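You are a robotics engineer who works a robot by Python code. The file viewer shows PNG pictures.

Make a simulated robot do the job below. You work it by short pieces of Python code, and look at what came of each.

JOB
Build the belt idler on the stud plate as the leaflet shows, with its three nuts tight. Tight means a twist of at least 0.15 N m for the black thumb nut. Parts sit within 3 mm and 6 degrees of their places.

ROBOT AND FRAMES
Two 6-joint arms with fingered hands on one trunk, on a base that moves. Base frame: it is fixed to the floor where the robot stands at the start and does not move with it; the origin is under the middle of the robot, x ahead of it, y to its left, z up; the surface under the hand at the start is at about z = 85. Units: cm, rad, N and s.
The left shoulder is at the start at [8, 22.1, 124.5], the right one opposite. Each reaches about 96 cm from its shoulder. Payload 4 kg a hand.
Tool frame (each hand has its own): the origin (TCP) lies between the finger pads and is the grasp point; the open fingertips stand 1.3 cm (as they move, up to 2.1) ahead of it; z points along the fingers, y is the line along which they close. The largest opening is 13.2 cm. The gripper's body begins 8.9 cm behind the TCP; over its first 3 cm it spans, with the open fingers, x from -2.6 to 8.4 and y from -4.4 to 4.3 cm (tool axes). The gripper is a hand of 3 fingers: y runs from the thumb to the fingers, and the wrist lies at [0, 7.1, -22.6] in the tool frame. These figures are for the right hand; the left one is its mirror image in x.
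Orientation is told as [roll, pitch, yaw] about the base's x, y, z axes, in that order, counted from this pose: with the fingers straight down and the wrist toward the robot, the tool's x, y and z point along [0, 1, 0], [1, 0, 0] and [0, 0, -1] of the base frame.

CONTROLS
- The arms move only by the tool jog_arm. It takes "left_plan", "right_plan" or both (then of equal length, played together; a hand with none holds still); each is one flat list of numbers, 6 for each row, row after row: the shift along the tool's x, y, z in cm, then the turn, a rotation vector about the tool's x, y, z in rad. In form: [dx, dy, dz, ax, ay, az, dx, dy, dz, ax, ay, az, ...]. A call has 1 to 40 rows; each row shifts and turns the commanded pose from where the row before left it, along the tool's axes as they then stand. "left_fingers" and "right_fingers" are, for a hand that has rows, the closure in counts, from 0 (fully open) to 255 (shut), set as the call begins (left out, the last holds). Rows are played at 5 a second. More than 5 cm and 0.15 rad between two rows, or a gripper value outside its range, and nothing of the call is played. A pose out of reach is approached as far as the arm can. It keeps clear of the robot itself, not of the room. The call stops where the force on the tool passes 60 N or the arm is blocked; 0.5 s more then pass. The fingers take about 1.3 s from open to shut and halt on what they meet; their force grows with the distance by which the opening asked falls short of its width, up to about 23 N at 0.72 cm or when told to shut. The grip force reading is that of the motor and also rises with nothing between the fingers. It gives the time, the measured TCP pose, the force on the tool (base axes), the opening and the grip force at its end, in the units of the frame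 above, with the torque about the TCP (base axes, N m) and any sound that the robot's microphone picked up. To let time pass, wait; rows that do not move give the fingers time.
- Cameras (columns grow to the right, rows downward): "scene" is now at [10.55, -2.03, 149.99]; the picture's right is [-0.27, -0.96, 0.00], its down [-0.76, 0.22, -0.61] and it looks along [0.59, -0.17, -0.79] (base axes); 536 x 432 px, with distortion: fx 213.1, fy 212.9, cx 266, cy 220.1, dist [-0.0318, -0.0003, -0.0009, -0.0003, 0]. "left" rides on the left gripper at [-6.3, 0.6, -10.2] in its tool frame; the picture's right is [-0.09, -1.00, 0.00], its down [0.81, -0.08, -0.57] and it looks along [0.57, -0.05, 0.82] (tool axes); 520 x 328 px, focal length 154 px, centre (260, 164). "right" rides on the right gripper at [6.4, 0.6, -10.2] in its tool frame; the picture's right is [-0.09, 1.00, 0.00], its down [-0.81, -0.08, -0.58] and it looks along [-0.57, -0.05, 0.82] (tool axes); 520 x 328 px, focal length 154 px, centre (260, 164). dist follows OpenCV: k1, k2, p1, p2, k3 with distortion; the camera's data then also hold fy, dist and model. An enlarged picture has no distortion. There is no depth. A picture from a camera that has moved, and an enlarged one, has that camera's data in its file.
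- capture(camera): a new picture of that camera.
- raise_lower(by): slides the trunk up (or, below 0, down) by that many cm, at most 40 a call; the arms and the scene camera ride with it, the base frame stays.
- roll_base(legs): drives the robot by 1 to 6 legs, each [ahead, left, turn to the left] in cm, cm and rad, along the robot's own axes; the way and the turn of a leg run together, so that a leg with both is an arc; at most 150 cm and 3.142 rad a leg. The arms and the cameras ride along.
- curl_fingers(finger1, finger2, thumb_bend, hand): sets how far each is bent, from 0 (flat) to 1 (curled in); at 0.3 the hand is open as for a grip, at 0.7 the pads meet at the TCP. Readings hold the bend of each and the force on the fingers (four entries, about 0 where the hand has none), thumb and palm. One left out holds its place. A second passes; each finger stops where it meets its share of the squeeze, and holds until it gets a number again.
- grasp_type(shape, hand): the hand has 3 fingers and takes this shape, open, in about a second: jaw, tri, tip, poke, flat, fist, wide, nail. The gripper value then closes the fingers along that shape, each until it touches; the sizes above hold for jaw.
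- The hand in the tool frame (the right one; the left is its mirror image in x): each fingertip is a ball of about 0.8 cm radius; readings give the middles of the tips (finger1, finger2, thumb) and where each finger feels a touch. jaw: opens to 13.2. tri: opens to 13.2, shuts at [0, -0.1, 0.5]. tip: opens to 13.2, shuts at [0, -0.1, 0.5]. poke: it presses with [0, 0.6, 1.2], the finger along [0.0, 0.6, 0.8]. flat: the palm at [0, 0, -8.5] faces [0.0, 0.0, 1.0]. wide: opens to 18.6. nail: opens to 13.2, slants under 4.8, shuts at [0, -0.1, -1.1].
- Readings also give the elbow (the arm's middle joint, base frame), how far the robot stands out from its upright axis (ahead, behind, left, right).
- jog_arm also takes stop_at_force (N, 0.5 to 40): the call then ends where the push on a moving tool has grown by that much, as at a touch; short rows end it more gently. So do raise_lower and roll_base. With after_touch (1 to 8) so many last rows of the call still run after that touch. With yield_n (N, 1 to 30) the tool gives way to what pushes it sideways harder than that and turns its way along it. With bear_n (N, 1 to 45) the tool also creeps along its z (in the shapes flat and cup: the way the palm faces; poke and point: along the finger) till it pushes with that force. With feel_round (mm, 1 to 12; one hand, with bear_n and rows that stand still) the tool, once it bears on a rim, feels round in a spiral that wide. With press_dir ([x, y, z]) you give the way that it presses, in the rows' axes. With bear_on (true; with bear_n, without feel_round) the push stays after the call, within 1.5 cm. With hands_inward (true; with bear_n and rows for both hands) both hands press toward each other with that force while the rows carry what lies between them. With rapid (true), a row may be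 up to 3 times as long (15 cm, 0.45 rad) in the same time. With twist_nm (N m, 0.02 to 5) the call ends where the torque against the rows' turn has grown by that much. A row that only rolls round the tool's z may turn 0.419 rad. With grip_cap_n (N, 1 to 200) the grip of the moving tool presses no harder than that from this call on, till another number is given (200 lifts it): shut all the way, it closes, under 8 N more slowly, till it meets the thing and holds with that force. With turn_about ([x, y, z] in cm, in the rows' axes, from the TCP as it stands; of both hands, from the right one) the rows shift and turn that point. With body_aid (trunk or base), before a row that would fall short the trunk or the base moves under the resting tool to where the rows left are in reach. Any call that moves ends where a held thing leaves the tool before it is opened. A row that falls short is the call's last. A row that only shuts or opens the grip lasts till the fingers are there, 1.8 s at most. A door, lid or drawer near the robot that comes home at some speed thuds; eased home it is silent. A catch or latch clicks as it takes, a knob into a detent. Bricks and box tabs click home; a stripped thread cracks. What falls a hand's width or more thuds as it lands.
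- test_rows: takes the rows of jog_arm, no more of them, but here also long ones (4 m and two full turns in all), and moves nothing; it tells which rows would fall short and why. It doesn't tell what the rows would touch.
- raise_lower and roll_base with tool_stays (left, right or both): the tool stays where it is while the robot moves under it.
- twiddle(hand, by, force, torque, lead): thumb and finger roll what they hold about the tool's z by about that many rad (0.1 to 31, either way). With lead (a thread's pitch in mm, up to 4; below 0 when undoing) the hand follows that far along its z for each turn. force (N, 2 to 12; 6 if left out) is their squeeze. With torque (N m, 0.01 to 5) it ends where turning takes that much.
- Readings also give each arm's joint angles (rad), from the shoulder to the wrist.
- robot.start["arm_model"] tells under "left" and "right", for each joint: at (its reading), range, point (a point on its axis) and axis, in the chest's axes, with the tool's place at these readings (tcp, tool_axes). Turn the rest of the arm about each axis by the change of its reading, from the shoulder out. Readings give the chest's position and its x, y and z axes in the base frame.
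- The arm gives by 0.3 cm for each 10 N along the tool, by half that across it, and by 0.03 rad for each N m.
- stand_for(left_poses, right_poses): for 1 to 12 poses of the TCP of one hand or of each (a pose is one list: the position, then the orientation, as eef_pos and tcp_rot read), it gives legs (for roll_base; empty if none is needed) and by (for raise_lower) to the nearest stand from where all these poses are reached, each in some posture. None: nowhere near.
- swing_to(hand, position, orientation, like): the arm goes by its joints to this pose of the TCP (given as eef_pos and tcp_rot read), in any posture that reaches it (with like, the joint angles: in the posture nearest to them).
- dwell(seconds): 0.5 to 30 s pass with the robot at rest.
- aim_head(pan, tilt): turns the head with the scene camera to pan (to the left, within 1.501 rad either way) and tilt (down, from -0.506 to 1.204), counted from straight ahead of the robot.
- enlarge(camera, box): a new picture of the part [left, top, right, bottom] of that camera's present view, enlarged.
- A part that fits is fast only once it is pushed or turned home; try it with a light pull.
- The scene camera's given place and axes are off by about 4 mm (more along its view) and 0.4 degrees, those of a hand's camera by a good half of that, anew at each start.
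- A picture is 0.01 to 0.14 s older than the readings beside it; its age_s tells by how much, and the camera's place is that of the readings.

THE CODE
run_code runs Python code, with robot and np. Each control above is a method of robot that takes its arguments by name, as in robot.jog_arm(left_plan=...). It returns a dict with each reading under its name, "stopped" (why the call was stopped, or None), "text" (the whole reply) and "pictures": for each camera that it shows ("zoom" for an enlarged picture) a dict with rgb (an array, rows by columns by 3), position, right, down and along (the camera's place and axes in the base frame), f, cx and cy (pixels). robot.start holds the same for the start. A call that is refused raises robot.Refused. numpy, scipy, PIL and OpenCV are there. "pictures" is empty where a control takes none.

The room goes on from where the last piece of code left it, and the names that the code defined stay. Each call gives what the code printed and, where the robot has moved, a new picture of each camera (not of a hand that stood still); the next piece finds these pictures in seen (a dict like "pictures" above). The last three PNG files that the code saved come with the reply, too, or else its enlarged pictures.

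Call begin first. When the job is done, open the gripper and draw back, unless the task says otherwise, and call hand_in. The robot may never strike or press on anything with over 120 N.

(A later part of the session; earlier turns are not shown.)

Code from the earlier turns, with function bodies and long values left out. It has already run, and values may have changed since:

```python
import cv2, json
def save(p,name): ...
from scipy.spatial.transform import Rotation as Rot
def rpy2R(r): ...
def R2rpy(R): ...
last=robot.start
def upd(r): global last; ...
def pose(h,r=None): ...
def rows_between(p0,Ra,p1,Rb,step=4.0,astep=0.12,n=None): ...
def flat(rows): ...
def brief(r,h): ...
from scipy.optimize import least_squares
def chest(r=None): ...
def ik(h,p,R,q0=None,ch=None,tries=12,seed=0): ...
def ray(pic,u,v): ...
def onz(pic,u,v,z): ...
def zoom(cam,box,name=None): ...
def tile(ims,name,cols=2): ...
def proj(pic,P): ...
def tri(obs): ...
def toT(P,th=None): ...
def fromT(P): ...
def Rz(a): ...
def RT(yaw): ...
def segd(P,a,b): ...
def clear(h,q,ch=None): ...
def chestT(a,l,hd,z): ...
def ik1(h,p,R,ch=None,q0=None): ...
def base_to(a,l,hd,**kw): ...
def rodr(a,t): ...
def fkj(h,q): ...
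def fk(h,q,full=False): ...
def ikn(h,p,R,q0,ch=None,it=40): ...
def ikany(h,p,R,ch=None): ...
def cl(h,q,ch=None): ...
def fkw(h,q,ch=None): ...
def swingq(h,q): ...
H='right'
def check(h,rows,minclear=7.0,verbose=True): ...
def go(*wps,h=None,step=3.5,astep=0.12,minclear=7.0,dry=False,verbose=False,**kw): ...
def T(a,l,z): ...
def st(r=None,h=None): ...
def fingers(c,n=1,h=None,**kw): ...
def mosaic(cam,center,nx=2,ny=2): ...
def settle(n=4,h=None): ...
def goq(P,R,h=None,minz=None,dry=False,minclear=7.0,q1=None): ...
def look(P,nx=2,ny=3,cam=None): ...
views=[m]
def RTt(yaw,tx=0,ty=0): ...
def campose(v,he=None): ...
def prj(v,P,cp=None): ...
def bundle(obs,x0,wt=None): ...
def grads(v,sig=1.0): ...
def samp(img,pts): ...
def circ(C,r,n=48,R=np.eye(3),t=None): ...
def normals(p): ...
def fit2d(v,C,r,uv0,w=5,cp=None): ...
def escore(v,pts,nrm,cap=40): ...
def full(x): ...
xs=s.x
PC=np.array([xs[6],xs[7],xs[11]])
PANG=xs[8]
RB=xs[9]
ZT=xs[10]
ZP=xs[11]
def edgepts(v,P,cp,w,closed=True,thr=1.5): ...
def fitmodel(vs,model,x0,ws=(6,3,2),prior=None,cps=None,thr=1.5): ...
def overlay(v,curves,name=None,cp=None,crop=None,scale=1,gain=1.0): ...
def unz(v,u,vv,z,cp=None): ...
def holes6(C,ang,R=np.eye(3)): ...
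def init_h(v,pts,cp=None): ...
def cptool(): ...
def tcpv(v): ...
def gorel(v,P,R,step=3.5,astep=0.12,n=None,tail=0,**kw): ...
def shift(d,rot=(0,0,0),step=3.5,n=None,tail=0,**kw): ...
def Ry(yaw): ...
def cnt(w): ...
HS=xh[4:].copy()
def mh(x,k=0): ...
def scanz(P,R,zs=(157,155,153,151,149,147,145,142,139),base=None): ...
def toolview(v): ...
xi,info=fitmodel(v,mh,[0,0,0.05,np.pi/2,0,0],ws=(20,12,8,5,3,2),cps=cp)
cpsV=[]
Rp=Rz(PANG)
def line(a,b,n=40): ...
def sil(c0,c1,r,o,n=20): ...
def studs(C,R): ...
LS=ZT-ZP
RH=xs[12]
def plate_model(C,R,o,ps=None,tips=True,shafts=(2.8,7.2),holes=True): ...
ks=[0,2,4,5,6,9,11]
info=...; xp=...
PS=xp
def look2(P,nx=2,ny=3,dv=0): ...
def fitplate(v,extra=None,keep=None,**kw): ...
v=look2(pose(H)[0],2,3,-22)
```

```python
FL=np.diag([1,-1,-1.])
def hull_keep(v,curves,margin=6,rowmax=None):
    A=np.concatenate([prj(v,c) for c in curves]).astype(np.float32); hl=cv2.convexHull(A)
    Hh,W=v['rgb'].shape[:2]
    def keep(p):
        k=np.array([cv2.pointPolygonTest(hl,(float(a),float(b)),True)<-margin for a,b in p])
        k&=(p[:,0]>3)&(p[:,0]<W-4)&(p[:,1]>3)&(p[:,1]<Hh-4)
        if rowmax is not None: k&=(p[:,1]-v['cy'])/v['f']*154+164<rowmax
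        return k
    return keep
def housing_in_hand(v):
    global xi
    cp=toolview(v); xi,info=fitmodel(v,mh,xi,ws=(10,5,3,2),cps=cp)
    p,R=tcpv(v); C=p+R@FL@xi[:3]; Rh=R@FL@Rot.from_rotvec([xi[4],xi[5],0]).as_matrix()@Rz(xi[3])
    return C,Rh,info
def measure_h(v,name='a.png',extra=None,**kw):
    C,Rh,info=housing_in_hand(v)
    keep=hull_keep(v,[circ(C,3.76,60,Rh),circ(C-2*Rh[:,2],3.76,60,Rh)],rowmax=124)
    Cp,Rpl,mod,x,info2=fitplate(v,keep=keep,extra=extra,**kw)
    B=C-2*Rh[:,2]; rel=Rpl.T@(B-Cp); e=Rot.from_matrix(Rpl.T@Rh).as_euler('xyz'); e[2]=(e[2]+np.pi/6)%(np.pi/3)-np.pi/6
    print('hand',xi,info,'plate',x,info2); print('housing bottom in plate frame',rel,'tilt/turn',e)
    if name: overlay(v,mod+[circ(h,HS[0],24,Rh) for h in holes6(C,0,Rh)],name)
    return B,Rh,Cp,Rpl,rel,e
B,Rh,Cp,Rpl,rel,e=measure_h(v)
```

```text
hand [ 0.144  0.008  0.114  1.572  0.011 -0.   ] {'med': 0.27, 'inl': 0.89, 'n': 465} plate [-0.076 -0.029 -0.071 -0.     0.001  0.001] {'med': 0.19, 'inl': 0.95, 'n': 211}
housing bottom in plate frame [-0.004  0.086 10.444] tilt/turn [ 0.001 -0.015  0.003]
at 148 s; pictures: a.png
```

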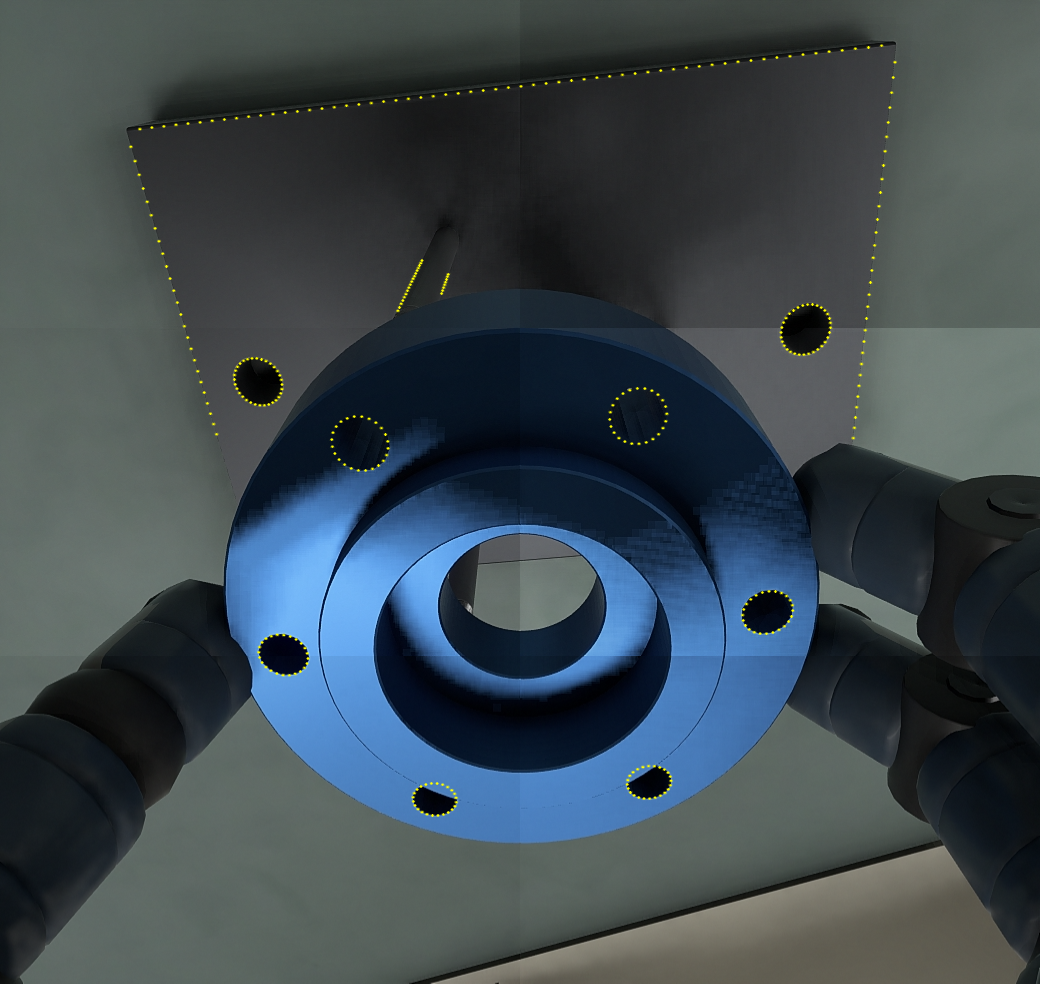

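```python
def correct(v,B,Cp,Rpl,e,zrel,xy=(0,0),**kw):
    p,R=tcpv(v); dR=Rpl@Rot.from_euler('xyz',e).as_matrix().T@Rpl.T
    Bt=Cp+Rpl@[xy[0],xy[1],zrel]
    return gorel(v,Bt+dR@(p-B),dR@R,**kw)
correct(v,B,Cp,Rpl,e,LS+0.4,step=0.5); st()
v=look2(pose(H)[0],2,3,-22); B,Rh,Cp,Rpl,rel,e=measure_h(v,None)
if np.hypot(*rel[:2])>0.03 or np.abs(e).max()>0.005:
    correct(v,B,Cp,Rpl,e,LS+0.3,step=0.5); st()
    v=look2(pose(H)[0],2,3,-22); B,Rh,Cp,Rpl,rel,e=measure_h(v)
```

```text
t 149.2 T [78.581 -5.179 97.95 ] rp [-0.004  0.015] yawT -1.915 F [-0.4, 0.4, -2.6] M [0.0, 0.02, 0.0] w 6.78 gf [7.5, 7.5, 0.0, 0.1, 14.8, 0.1] stop: None
hand [ 0.144  0.007  0.111  1.572  0.009 -0.   ] {'med': 0.27, 'inl': 0.9, 'n': 461} plate [-0.049  0.002 -0.014  0.016  0.007 -0.004] {'med': 0.32, 'inl': 0.86, 'n': 198}
housing bottom in plate frame [-0.091 -0.101  9.372] tilt/turn [-0.011 -0.017  0.008]
t 150.3 T [78.629 -5.291 98.02 ] rp [0.005 0.03 ] yawT -1.922 F [0.7, -0.4, -0.9] M [0.04, 0.01, -0.03] w 6.83 gf [7.8, 7.6, 0.0, 0.0, 15.0, 0.0] stop: None
hand [ 0.146  0.012  0.085  1.572  0.001 -0.001] {'med': 0.26, 'inl': 0.89, 'n': 461} plate [-0.045  0.065  0.053  0.016  0.006 -0.005] {'med': 0.34, 'inl': 0.88, 'n': 194}
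housing bottom in plate frame [-0.005 -0.019  9.292] tilt/turn [-0.021 -0.021 -0.001]
at 151 s; pictures: scene, right, a.png
```

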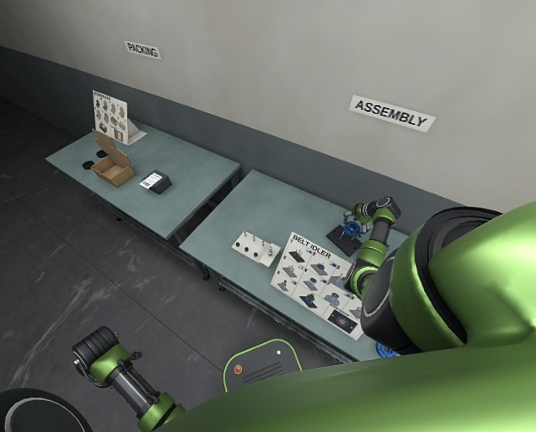

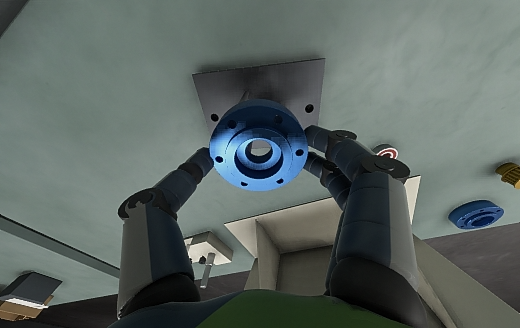

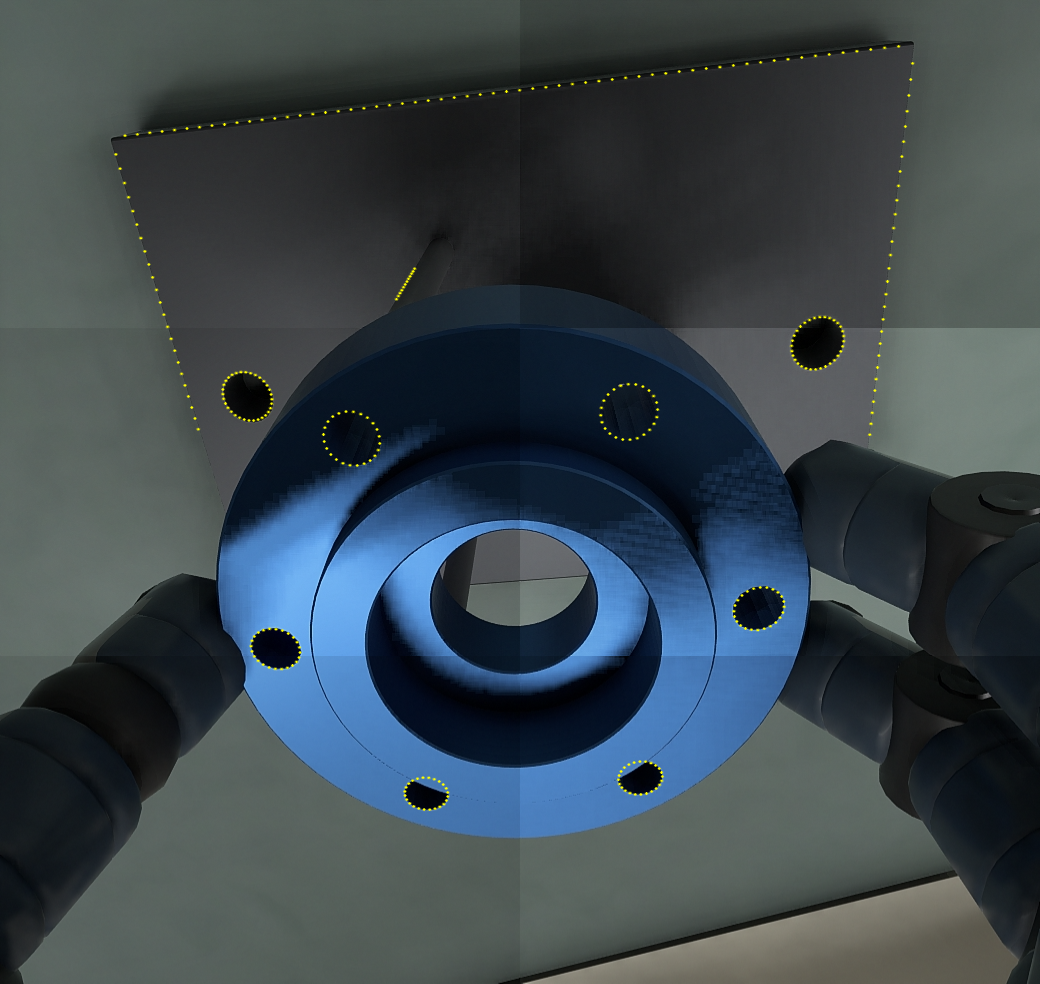

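```python
def fitmodel(vs,model,x0,ws=(6,3,2),prior=None,cps=None,thr=1.5):
    if not isinstance(vs,list): vs=[vs]; cps=[cps] if cps is not None else None
    cps=cps or [campose(v) for v in vs]; x=np.array(x0,float)
    for w in ws:
        E=[[edgepts(v,P,cp,w,c,thr) for P,c in model(x,k)] for k,(v,cp) in enumerate(zip(vs,cps))]
        fs=max(0.6,w/4)
        def raw(x):
            return np.concatenate([(((prj(v,P,cp)-q)*n).sum(1))[ok] for k,(v,cp) in enumerate(zip(vs,cps)) for (P,c),(q,n,ok) in zip(model(x,k),E[k])])
        def f(x):
            r=raw(x); r=np.sign(r)*fs*np.sqrt(np.log1p((r/fs)**2))
            return r if prior is None else np.r_[r,(x-prior[0])/prior[1]*0.5]
        x=least_squares(f,x).x
    r=raw(x); return x,dict(med=round(float(np.median(np.abs(r))),2),inl=round(float((np.abs(r)<1).mean()),2),n=len(r))
def measure_h(v,name='a.png',extra=None,**kw):
    C,Rh,info=housing_in_hand(v)
    keep=hull_keep(v,[circ(C,3.76,60,Rh),circ(C-2*Rh[:,2],3.76,60,Rh)],rowmax=124)
    Cp,Rpl,mod,x,info2=fitplate(v,keep=keep,extra=extra,**kw)
    Rr=Rpl.T@Rh; k=np.round(np.arctan2(Rr[1,0],Rr[0,0])/(np.pi/3)); Rh=Rh@Rz(-k*np.pi/3)
    B=C-2*Rh[:,2]; rel=Rpl.T@(B-Cp); e=Rot.from_matrix(Rpl.T@Rh).as_euler('xyz')
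    print('hand',xi,info,'plate',x,info2); print('housing bottom in plate frame',rel,'tilt/turn',e)
    if name: overlay(v,mod+[circ(h,HS[0],24,Rh) for h in holes6(C,0,Rh)],name)
    return B,Rh,Cp,Rpl,rel,e
B,Rh,Cp,Rpl,rel,e=measure_h(v,None)
shift([0,0,0.6]); st()
v=look2(pose(H)[0],2,3,-22); B,Rh,Cp,Rpl,rel,e=measure_h(v,None)
correct(v,B,Cp,Rpl,e,LS+0.6,step=0.5); st()
v=look2(pose(H)[0],2,3,-22); B,Rh,Cp,Rpl,rel,e=measure_h(v)
```

```text
hand [ 0.146  0.012  0.085  1.573  0.001 -0.   ] {'med': 0.27, 'inl': 0.9, 'n': 460} plate [-0.034  0.08   0.04   0.    -0.    -0.004] {'med': 0.44, 'inl': 0.84, 'n': 188}
housing bottom in plate frame [0.098 0.107 9.304] tilt/turn [ 0.007  0.031 -0.002]
t 151.5 T [78.653 -5.429 98.47 ] rp [0.003 0.031] yawT -1.924 F [0.8, -0.4, -2.3] M [-0.02, 0.0, 0.02] w 6.83 gf [7.7, 7.6, 0.0, 0.0, 14.9, 0.1] stop: None
hand [ 0.144  0.012  0.083  1.573  0.002 -0.   ] {'med': 0.27, 'inl': 0.89, 'n': 458} plate [-0.162 -0.007  0.053 -0.     0.001  0.   ] {'med': 0.22, 'inl': 0.96, 'n': 194}
housing bottom in plate frame [0.12  0.21  9.888] tilt/turn [ 0.005  0.031 -0.005]
t 152.6 T [78.542 -5.23  98.35 ] rp [0.007 0.003] yawT -1.926 F [-0.2, 0.3, -1.8] M [-0.01, -0.01, -0.01] w 6.83 gf [7.7, 7.6, 0.0, 0.0, 15.0, 0.0] stop: None
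hand [ 0.145  0.012  0.083  1.572  0.002 -0.   ] {'med': 0.26, 'inl': 0.91, 'n': 461} plate [-0.082 -0.016 -0.06   0.    -0.    -0.003] {'med': 0.42, 'inl': 0.83, 'n': 197}
housing bottom in plate frame [0.036 0.023 9.772] tilt/turn [ 0.007  0.006 -0.002]
at 153 s; pictures: scene, right, a.png
```

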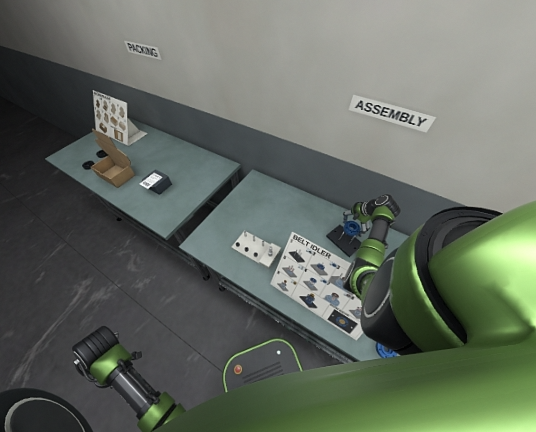

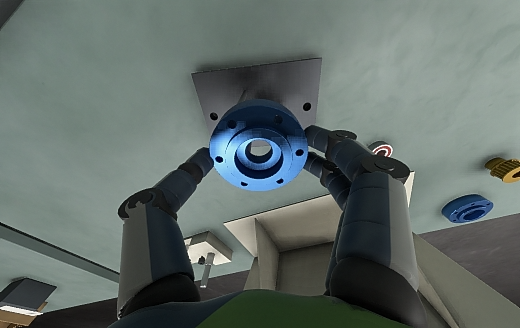

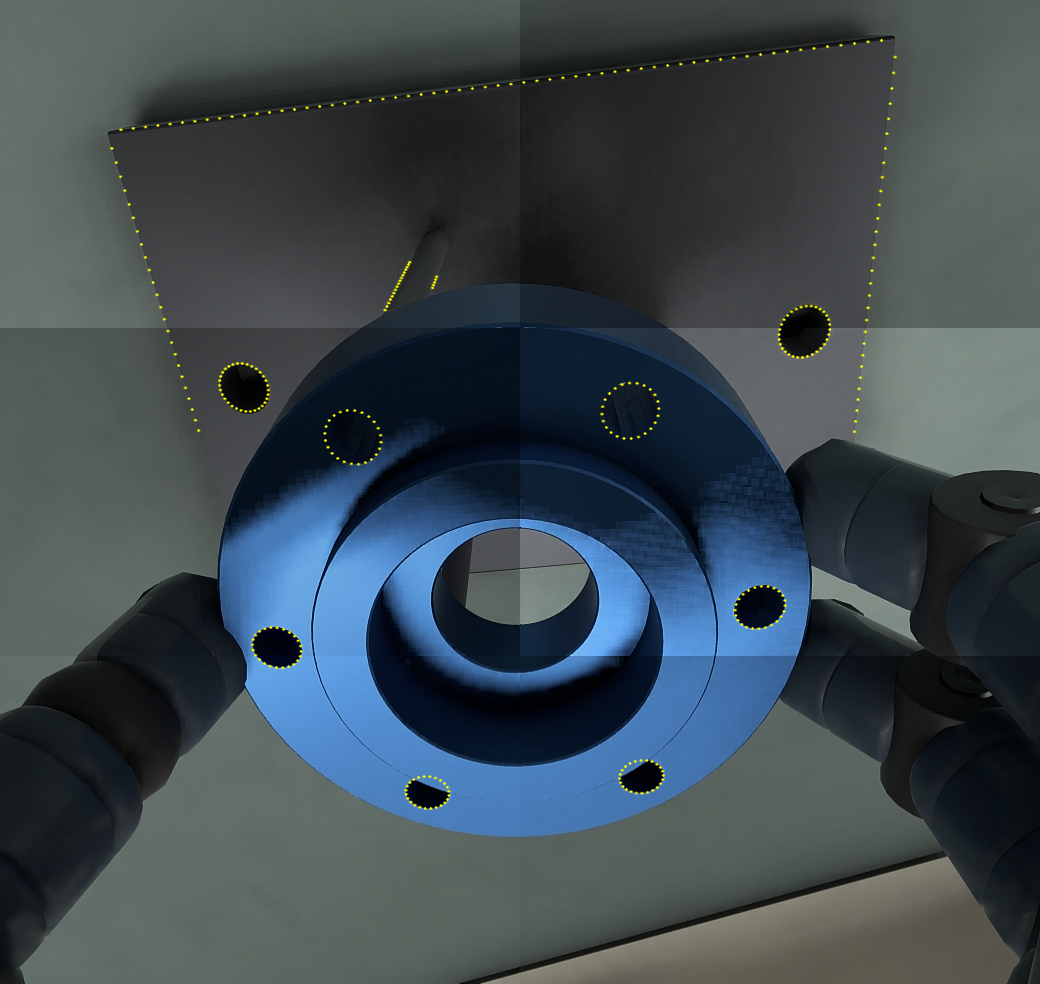

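```python
correct(v,B,Cp,Rpl,e,LS+0.35,step=0.5); st()
r=shift([0,0,-2.2],step=0.12,stop_at_force=4.0); st()
v=look2(pose(H)[0],2,3,-22); B,Rh,Cp,Rpl,rel,e=measure_h(v); st()
```

```text
t 153.7 T [78.644 -5.102 98.09 ] rp [ 0.    -0.006] yawT -1.919 F [-0.2, 0.3, -1.4] M [0.02, 0.03, 0.03] w 6.83 gf [7.8, 7.5, 0.0, 0.1, 15.0, 0.0] stop: None
STOPPED stopped in row 9 (right hand): the force on the tool changed by as much as was asked; the commanded pose now lies on the row's line, as far along as the tool got
t 156.0 T [78.584 -4.942 97.6  ] rp [-0.004 -0.006] yawT -1.915 F [0.7, -0.8, 0.4] M [0.0, -0.01, 0.01] w 6.83 gf [8.1, 7.6, 0.0, 0.0, 15.5, 0.1] stop: stopped in row 9 (right hand): the force on the tool changed by as much as was asked; the commanded pose now lies on the row's line, as far along as the tool got
hand [ 0.145  0.018  0.092  1.573  0.002 -0.002] {'med': 0.27, 'inl': 0.89, 'n': 464} plate [-0.011 -0.018 -0.096  0.    -0.    -0.004] {'med': 0.29, 'inl': 0.82, 'n': 192}
housing bottom in plate frame [-0.2   -0.188  8.982] tilt/turn [ 0.001 -0.004  0.008]
t 156.5 T [78.557 -4.959 97.6  ] rp [-0.004 -0.006] yawT -1.915 F [0.3, 0.1, -0.7] M [0.02, 0.0, 0.01] w 6.83 gf [7.9, 7.6, 0.0, 0.0, 15.2, 0.0] stop: None
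at 156 s; pictures: scene, right, a.png
```

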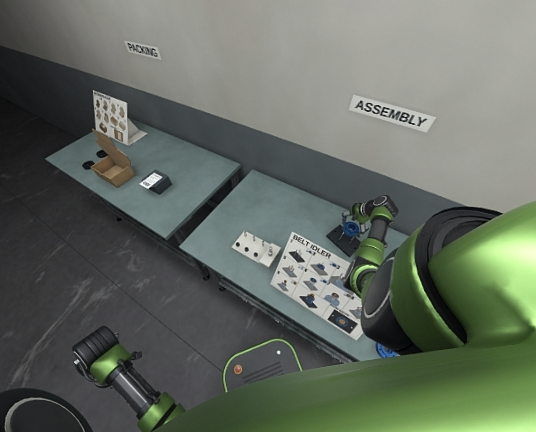

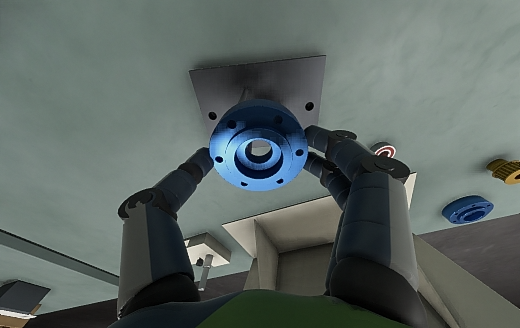

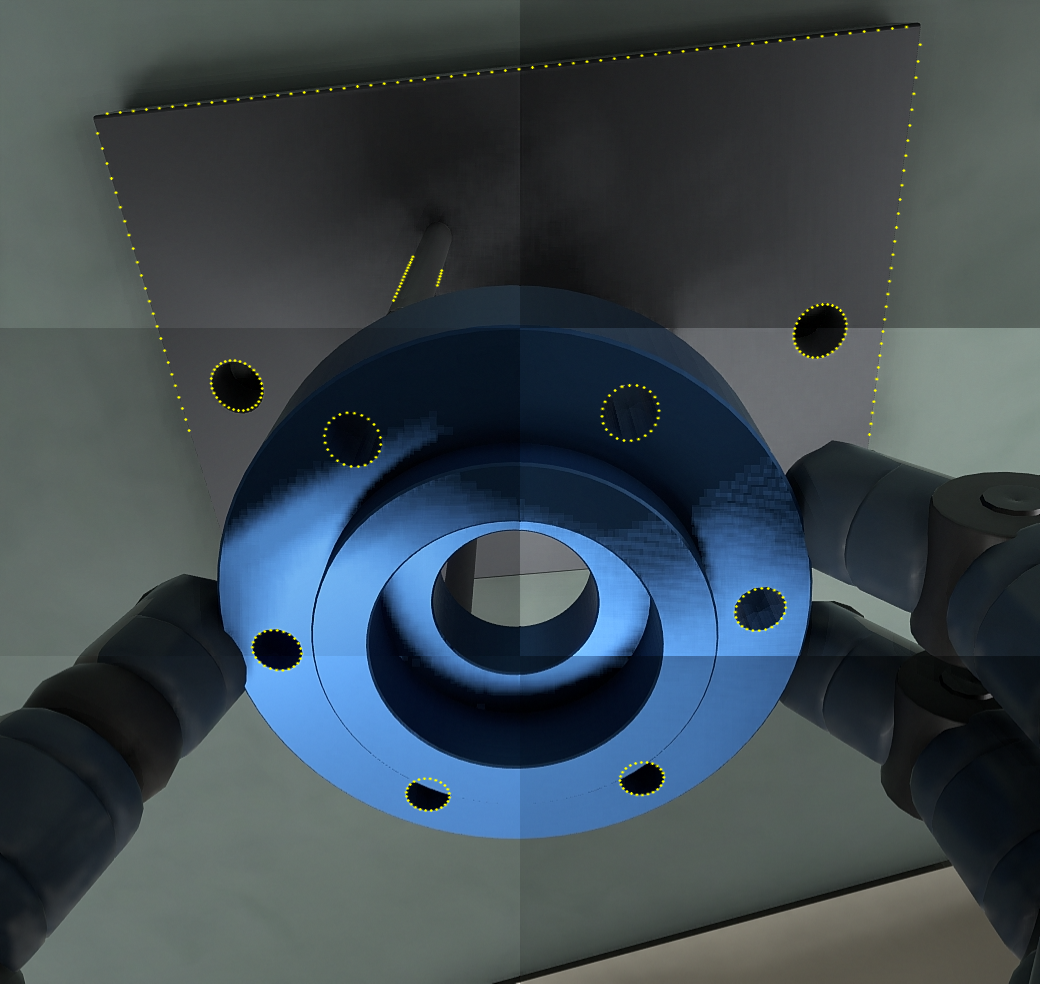

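```python
e0=e*0
correct(v,B,Cp,Rpl,e*[0,0,0.6],rel[2]+0.03,n=4,tail=2); st()
v=look2(pose(H)[0],2,3,-22); B,Rh,Cp,Rpl,rel,e=measure_h(v,None); st()
```

```text
t 157.7 T [78.617 -5.325 97.6  ] rp [-0.002 -0.006] yawT -1.923 F [0.1, -0.2, -2.2] M [0.02, 0.01, 0.02] w 6.83 gf [7.8, 7.6, 0.0, 0.0, 15.2, 0.0] stop: None
hand [ 0.145  0.019  0.082  1.573  0.001 -0.   ] {'med': 0.27, 'inl': 0.89, 'n': 469} plate [-0.024  0.018  0.081  0.    -0.    -0.   ] {'med': 0.21, 'inl': 1.0, 'n': 185}
housing bottom in plate frame [0.057 0.094 8.976] tilt/turn [-0.001 -0.003 -0.005]
t 158.2 T [78.617 -5.325 97.6  ] rp [-0.002 -0.006] yawT -1.923 F [-0.4, 0.0, -1.7] M [0.01, -0.01, -0.03] w 6.83 gf [8.0, 7.7, 0.0, 0.0, 15.3, 0.1] stop: None
at 158 s; pictures: scene, right, 317_zoom.png, 318_zoom.png, 319_zoom.png
```

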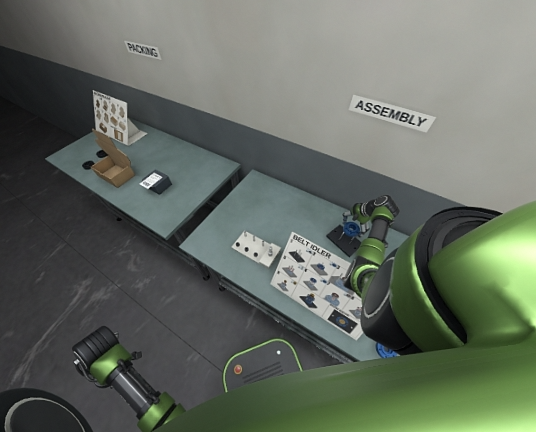

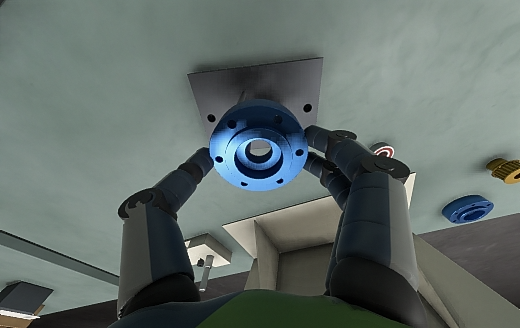

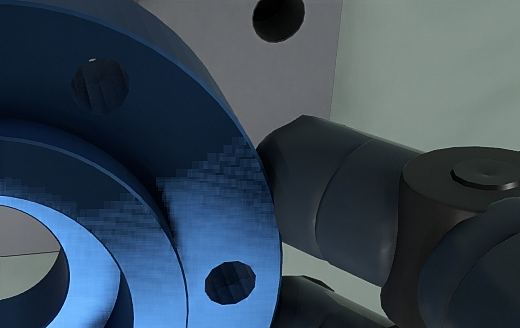

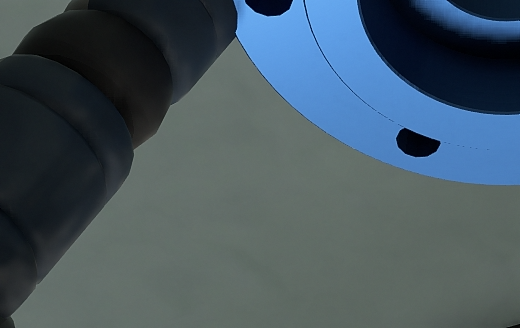

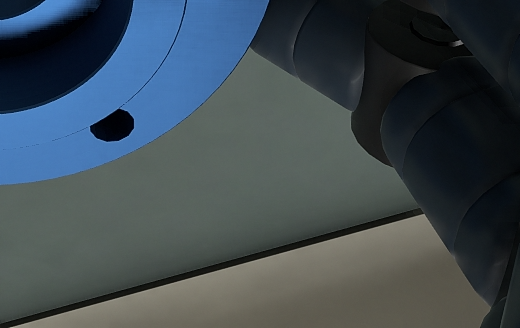

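```python
correct(v,B,Cp,Rpl,e*[0,0,0.5],rel[2]-0.02,xy=rel[:2]*0.3,n=2); st()
r=shift([0,0,-1.2],step=0.1,stop_at_force=4.0); st()
v=look2(pose(H)[0],2,3,-22); B,Rh,Cp,Rpl,rel,e=measure_h(v); st()
```

```text
t 158.7 T [78.617 -5.325 97.59 ] rp [-0.002 -0.006] yawT -1.923 F [-0.2, -0.4, -1.9] M [0.01, -0.02, -0.01] w 6.83 gf [7.9, 7.7, 0.0, 0.1, 15.2, 0.1] stop: None
t 161.8 T [78.625 -5.23  96.39 ] rp [-0.002 -0.006] yawT -1.923 F [-0.2, 0.1, -2.6] M [0.02, 0.02, -0.01] w 6.83 gf [8.0, 7.6, 0.0, 0.0, 15.2, 0.1] stop: None
hand [ 0.149  0.02   0.08   1.574  0.001 -0.   ] {'med': 0.26, 'inl': 0.9, 'n': 461} plate [-0.078 -0.05  -0.022  0.    -0.    -0.004] {'med': 0.49, 'inl': 0.78, 'n': 171}
housing bottom in plate frame [0.056 0.013 7.749] tilt/turn [-0.002 -0.003  0.   ]
t 162.3 T [78.605 -5.235 96.39 ] rp [-0.002 -0.006] yawT -1.923 F [-0.3, 0.5, -1.9] M [0.02, 0.01, 0.03] w 6.83 gf [7.9, 7.5, 0.0, 0.0, 15.1, 0.1] stop: None
at 162 s; pictures: scene, right, a.png
```

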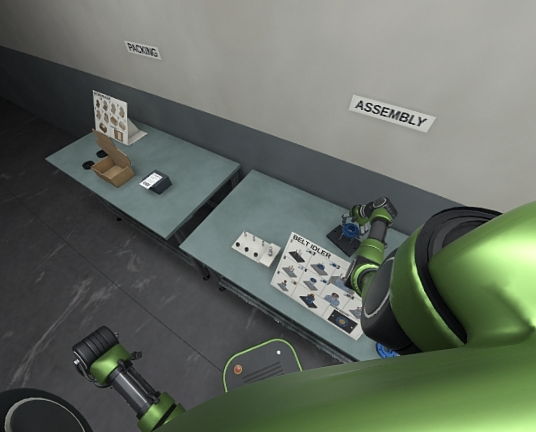

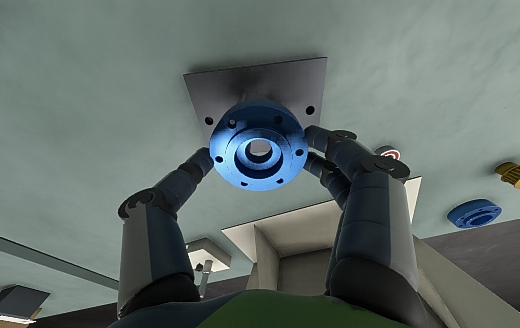

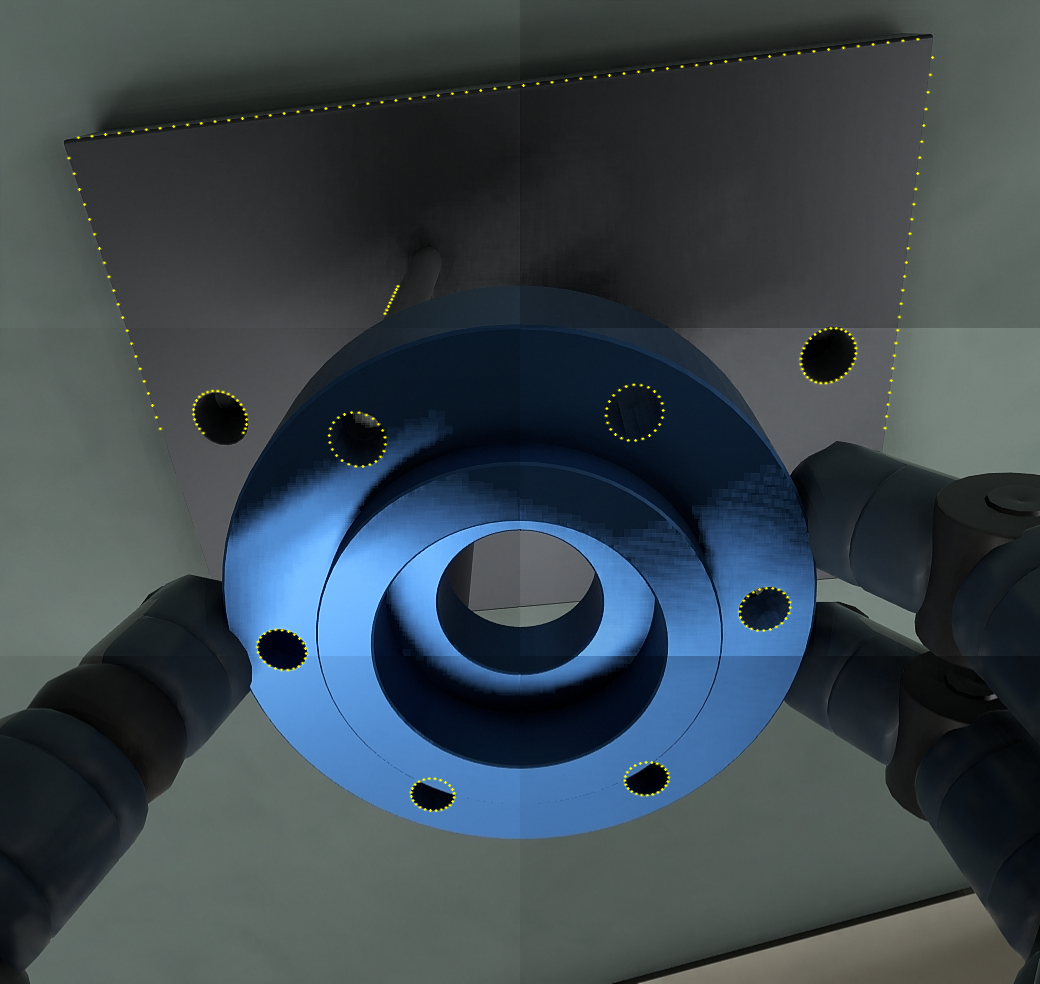

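```python
r=shift([0,0,-3.0],step=0.25,stop_at_force=5.0); st()
if not r['stopped']:
    r=shift([0,0,-3.0],step=0.25,stop_at_force=5.0); st()
print(cl(H,last['right_joint angles']), last.get('right_touch'))
pic=robot.capture(camera='scene')['pictures']['scene']
zs=zoom('scene',[315,195,405,290],'a.png')
```

```text
t 165.2 T [78.581 -5.097 93.49 ] rp [-0.004 -0.006] yawT -1.923 F [-0.4, -1.3, -1.2] M [-0.01, 0.04, -0.03] w 6.83 gf [8.0, 7.8, 0.0, 0.0, 14.9, 0.0] stop: None
t 168.5 T [78.605 -5.153 90.38 ] rp [-0.002 -0.006] yawT -1.923 F [0.2, 1.5, -1.0] M [0.03, 0.02, -0.02] w 6.84 gf [7.7, 7.6, 0.2, 0.0, 15.7, 0.0] stop: None
{'up': 17.3, 'fore': 8.4, 'hand': 23.4, 'fing': 27.7, 'cam': 27.0} [[0.98, 3.54, 0.5], [-0.85, 3.6, 0.55], [-0.04, -3.74, 0.42]]
at 169 s; pictures: scene, right, a.png
```

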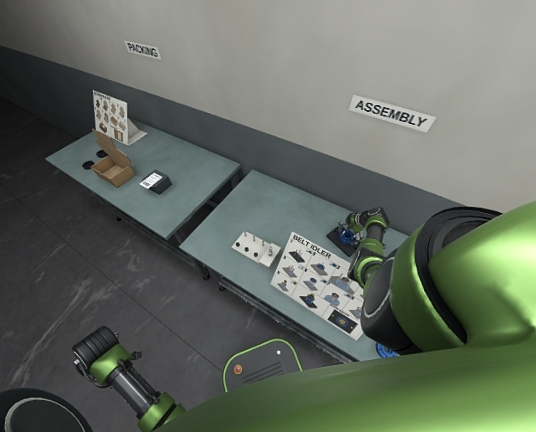

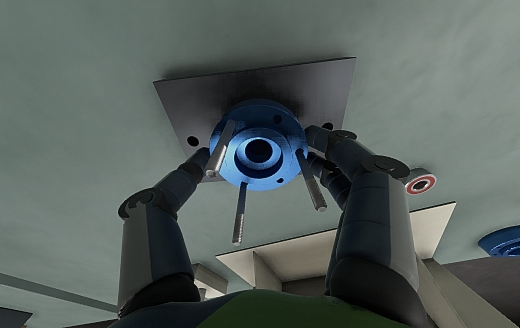

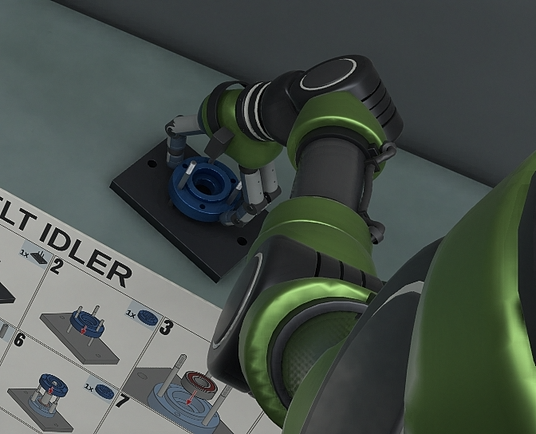

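```python
r=shift([0,0,-2.1],step=0.12,stop_at_force=4.0); st(); print(last.get('right_touch'))
v=look2(pose(H)[0],2,3,-22)
C,Rh,info=housing_in_hand(v); print(xi,info,'flange top',C)
save(v,'a.png')
```

```text
STOPPED stopped in row 18 (right hand): the force on the tool changed by as much as was asked; the commanded pose now lies on the row's line, as far along as the tool got
t 172.7 T [78.53  -5.264 88.5  ] rp [-0.002 -0.004] yawT -1.923 F [-1.1, 2.0, -2.0] M [0.06, 0.02, -0.03] w 6.84 gf [7.7, 7.9, 0.1, 0.1, 15.9, 0.0] stop: stopped in row 18 (right hand): the force on the tool changed by as much as was asked; the commanded pose now lies on the row's line, as far along as the tool got
[[1.0, 3.55, 0.55], [-0.94, 3.6, 0.53], [-0.03, -3.77, 0.4]]
[ 0.163  0.044  0.058  1.585  0.004 -0.005] {'med': 0.27, 'inl': 0.88, 'n': 418} flange top [ 75.095 -23.944  88.519]
at 173 s; pictures: scene, right, a.png
```

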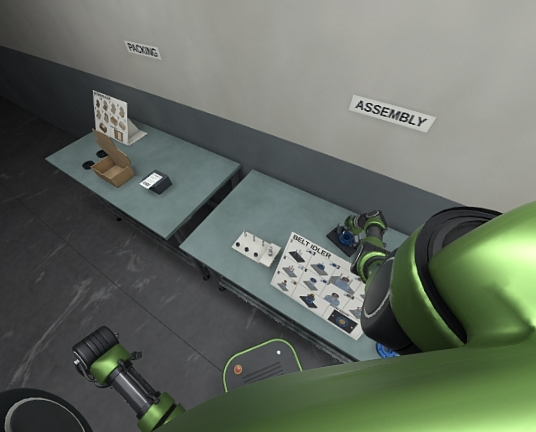

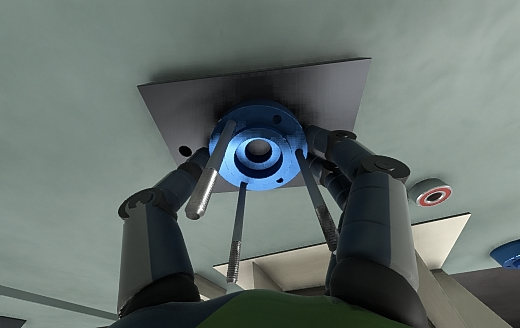

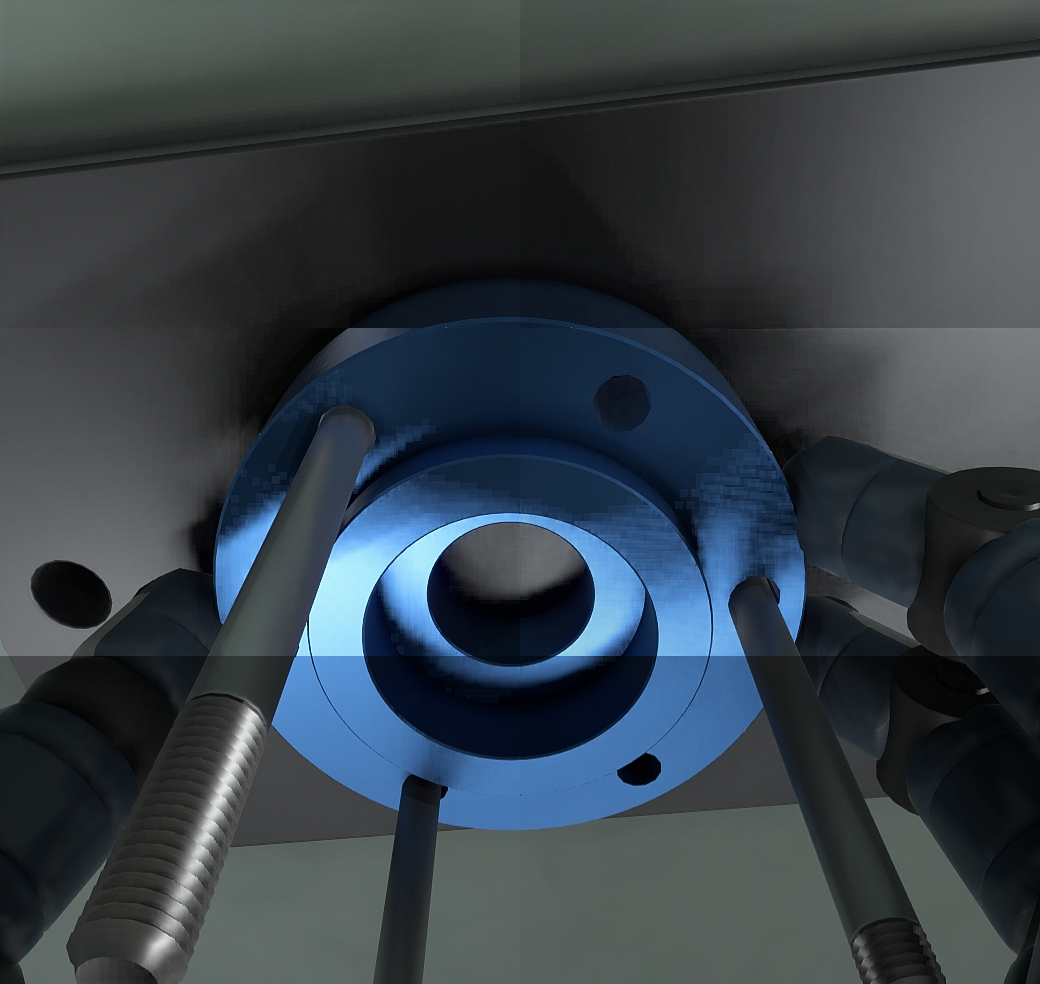

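```python
r=fingers(cnt(10.5)); st()
r=shift([0,0,10.5],step=1.0,stop_at_force=8); st()
v=look2(PC+[0,0,3],2,3)
Cp,Rpl,mod,x,info=fitplate(v,shafts=(4,7.2)); print(x,info)
xh1,info=fitmodel(v,mh,np.r_[Cp+[0,0,1.9],PANG,0,0],ws=(10,5,3,2)); print(Rpl.T@(xh1[:3]-Cp),xh1[3:],info)
overlay(v,mod+mh(xh1),'a.png')
```

```text
t 174.4 T [78.54 -5.22 88.49] rp [-0.002 -0.006] yawT -1.923 F [0.0, -0.1, -0.2] M [-0.04, -0.02, 0.01] w 10.49 gf [0.0, 0.0, 0.0, 0.1, 0.0, 0.0] stop: None
t 179.1 T [78.418 -5.271 99.16 ] rp [-0.002 -0.006] yawT -1.923 F [0.4, -0.7, 0.3] M [0.02, 0.02, 0.0] w 10.49 gf [0.0, 0.0, 0.0, 0.0, 0.0, 0.0] stop: None
[-0.016 -0.006 -0.067  0.     0.002 -0.   ] {'med': 0.26, 'inl': 0.92, 'n': 443}
[0.043 0.024 1.799] [-2.155  0.004  0.004] {'med': 0.2, 'inl': 0.98, 'n': 477}
at 180 s; pictures: scene, right, a.png
```

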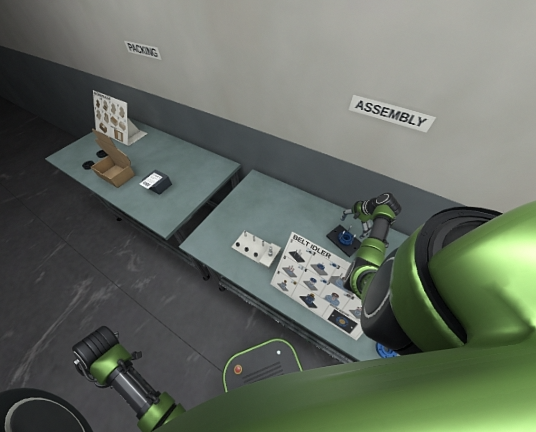

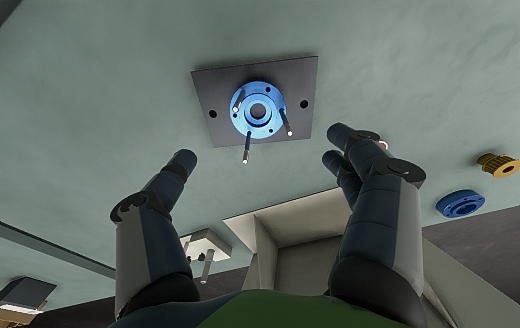

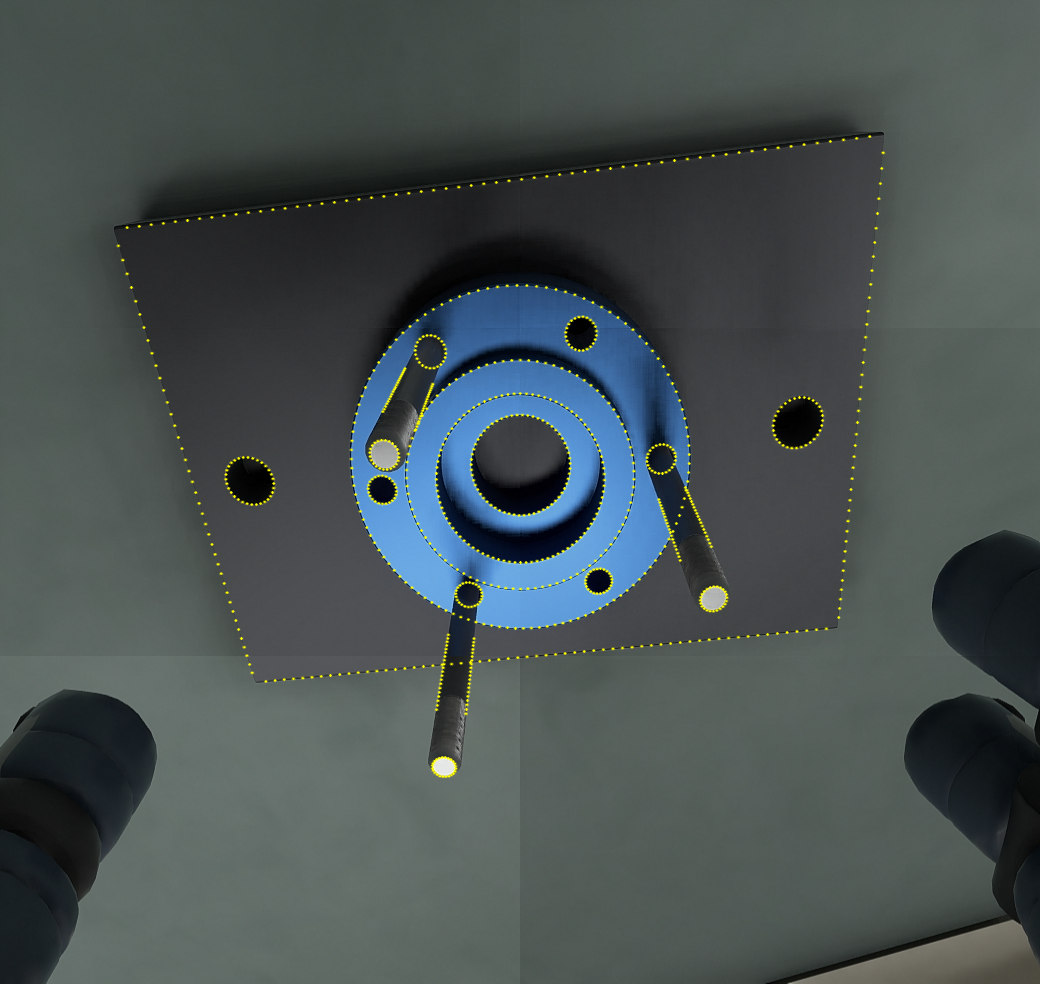

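```python
PC=Cp*[0.5,0.5,0.5]+PC*0.5
gorel(v,[Cp[0],Cp[1],98.0],Ry(PANG),right_fingers=cnt(3.3)); fingers(cnt(3.3)); st(); print(last['right_fingertips'])
v=look2(pose(H)[0],2,3,-22)
p,R=tcpv(v); Cp,Rpl,mod,x,info=fitplate(v,shafts=(4,7.2),keep=lambda p:(p[:,1]<520)|((p[:,0]>380)&(p[:,0]<600))); print(x,info)
print('studs in tool',(studs(Cp,Rpl)+Rpl[:,2]*LS-p)@R)
overlay(v,mod,'a.png')
```

```text
t 181.4 T [78.901 -5.183 98.11 ] rp [0.002 0.003] yawT -1.915 F [-0.6, 0.1, 0.2] M [-0.01, 0.05, -0.02] w 3.22 gf [0.0, 0.0, 0.0, 0.1, 0.0, 0.1] stop: None
[[1.28, 2.43, 0.45], [-1.17, 2.39, 0.54], [-0.05, -2.41, 0.24]]
[-0.044 -0.024 -0.083  0.001 -0.     0.001] {'med': 0.25, 'inl': 0.93, 'n': 354}
studs in tool [[ 2.598 -1.489  2.291]
 [-2.784 -1.498  2.276]
 [-0.101  3.167  2.273]]
at 182 s; pictures: scene, right, a.png
```

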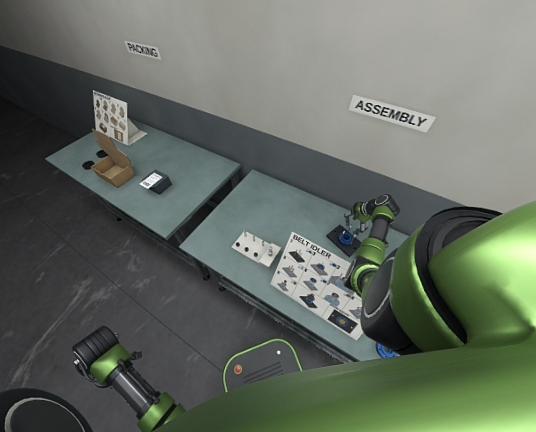

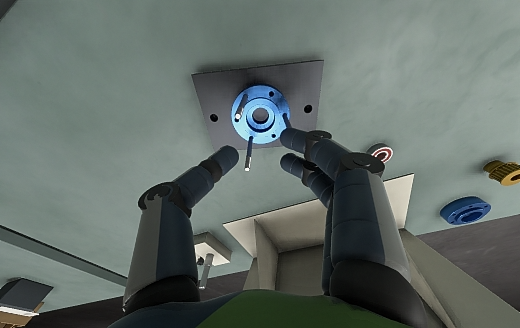

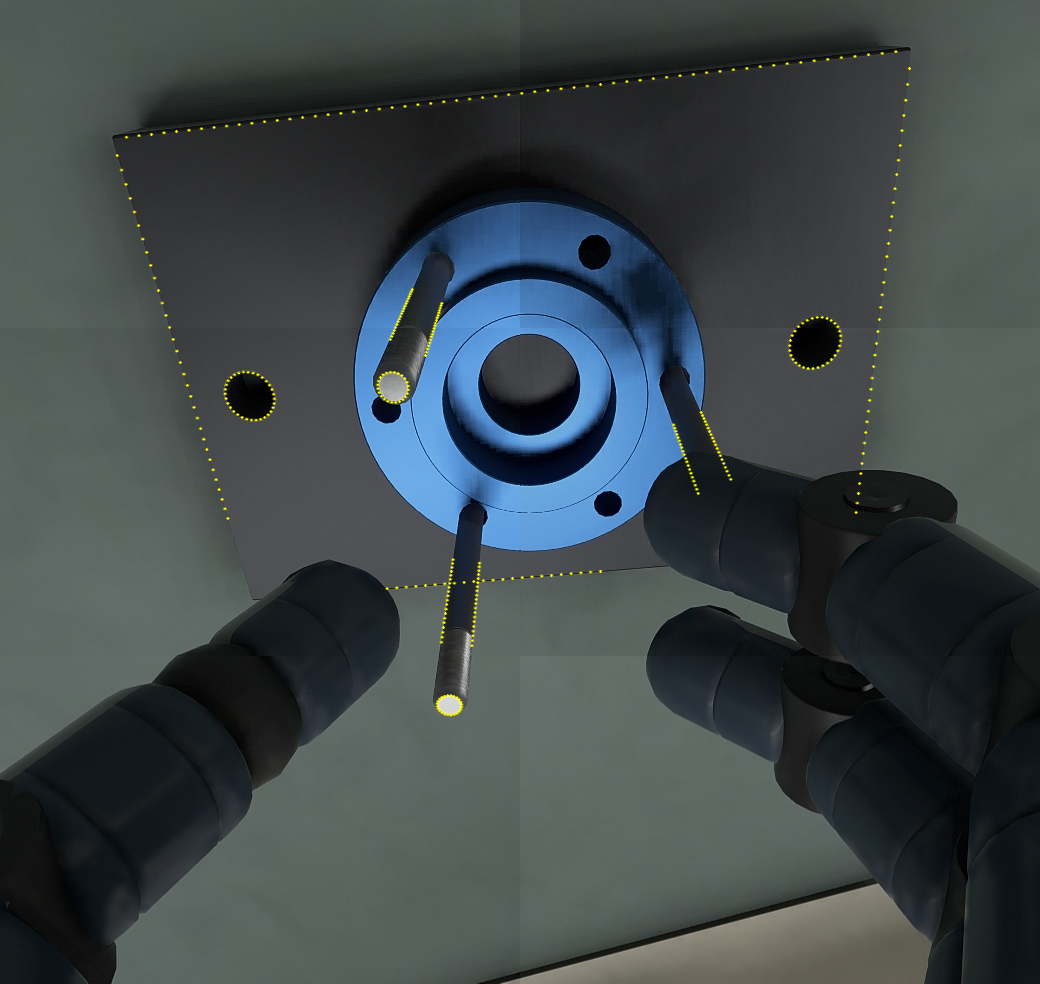

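```python
p,R=tcpv(v)
gorel(v,p+R@[-0.11,0.05,0.5],Ry(PANG)); st()
for k in range(4):
    r=shift([0,0,-1.6],step=0.16,stop_at_force=2.0); st(); print(last.get('right_touch'))
    if r['stopped']: break
v=look2(pose(H)[0],3,3,0); save(v,'a.png')
```

```text
t 182.6 T [78.658 -5.243 97.63 ] rp [-0.004 -0.006] yawT -1.915 F [0.4, -0.5, 0.2] M [0.04, 0.03, 0.01] w 3.3 gf [0.1, 0.0, 0.1, 0.0, 0.0, 0.0] stop: None
t 185.0 T [78.722 -5.206 95.83 ] rp [-0.006 -0.006] yawT -1.915 F [-0.7, 0.5, 0.1] M [-0.03, -0.04, -0.01] w 3.3 gf [0.1, 0.0, 0.0, 0.1, 0.0, 0.0] stop: None
None
t 187.6 T [78.712 -5.209 94.22 ] rp [-0.004 -0.006] yawT -1.916 F [0.8, 0.1, 0.9] M [-0.03, 0.0, -0.01] w 3.3 gf [0.0, 0.1, 0.0, 0.0, 0.0, 0.1] stop: None
None
t 190.0 T [78.748 -5.19  92.8  ] rp [-0.003 -0.006] yawT -1.916 F [-0.2, -0.8, 0.7] M [-0.01, 0.04, 0.02] w 3.3 gf [0.1, 0.2, 0.0, 0.0, 0.0, 0.0] stop: None
None
t 192.5 T [78.663 -5.345 91.   ] rp [-0.006 -0.007] yawT -1.915 F [-0.7, 0.2, 0.1] M [0.0, -0.02, -0.02] w 3.3 gf [0.0, 0.0, 0.1, 0.0, 0.1, 0.0] stop: None
None
at 193 s; pictures: scene, right, a.png
```

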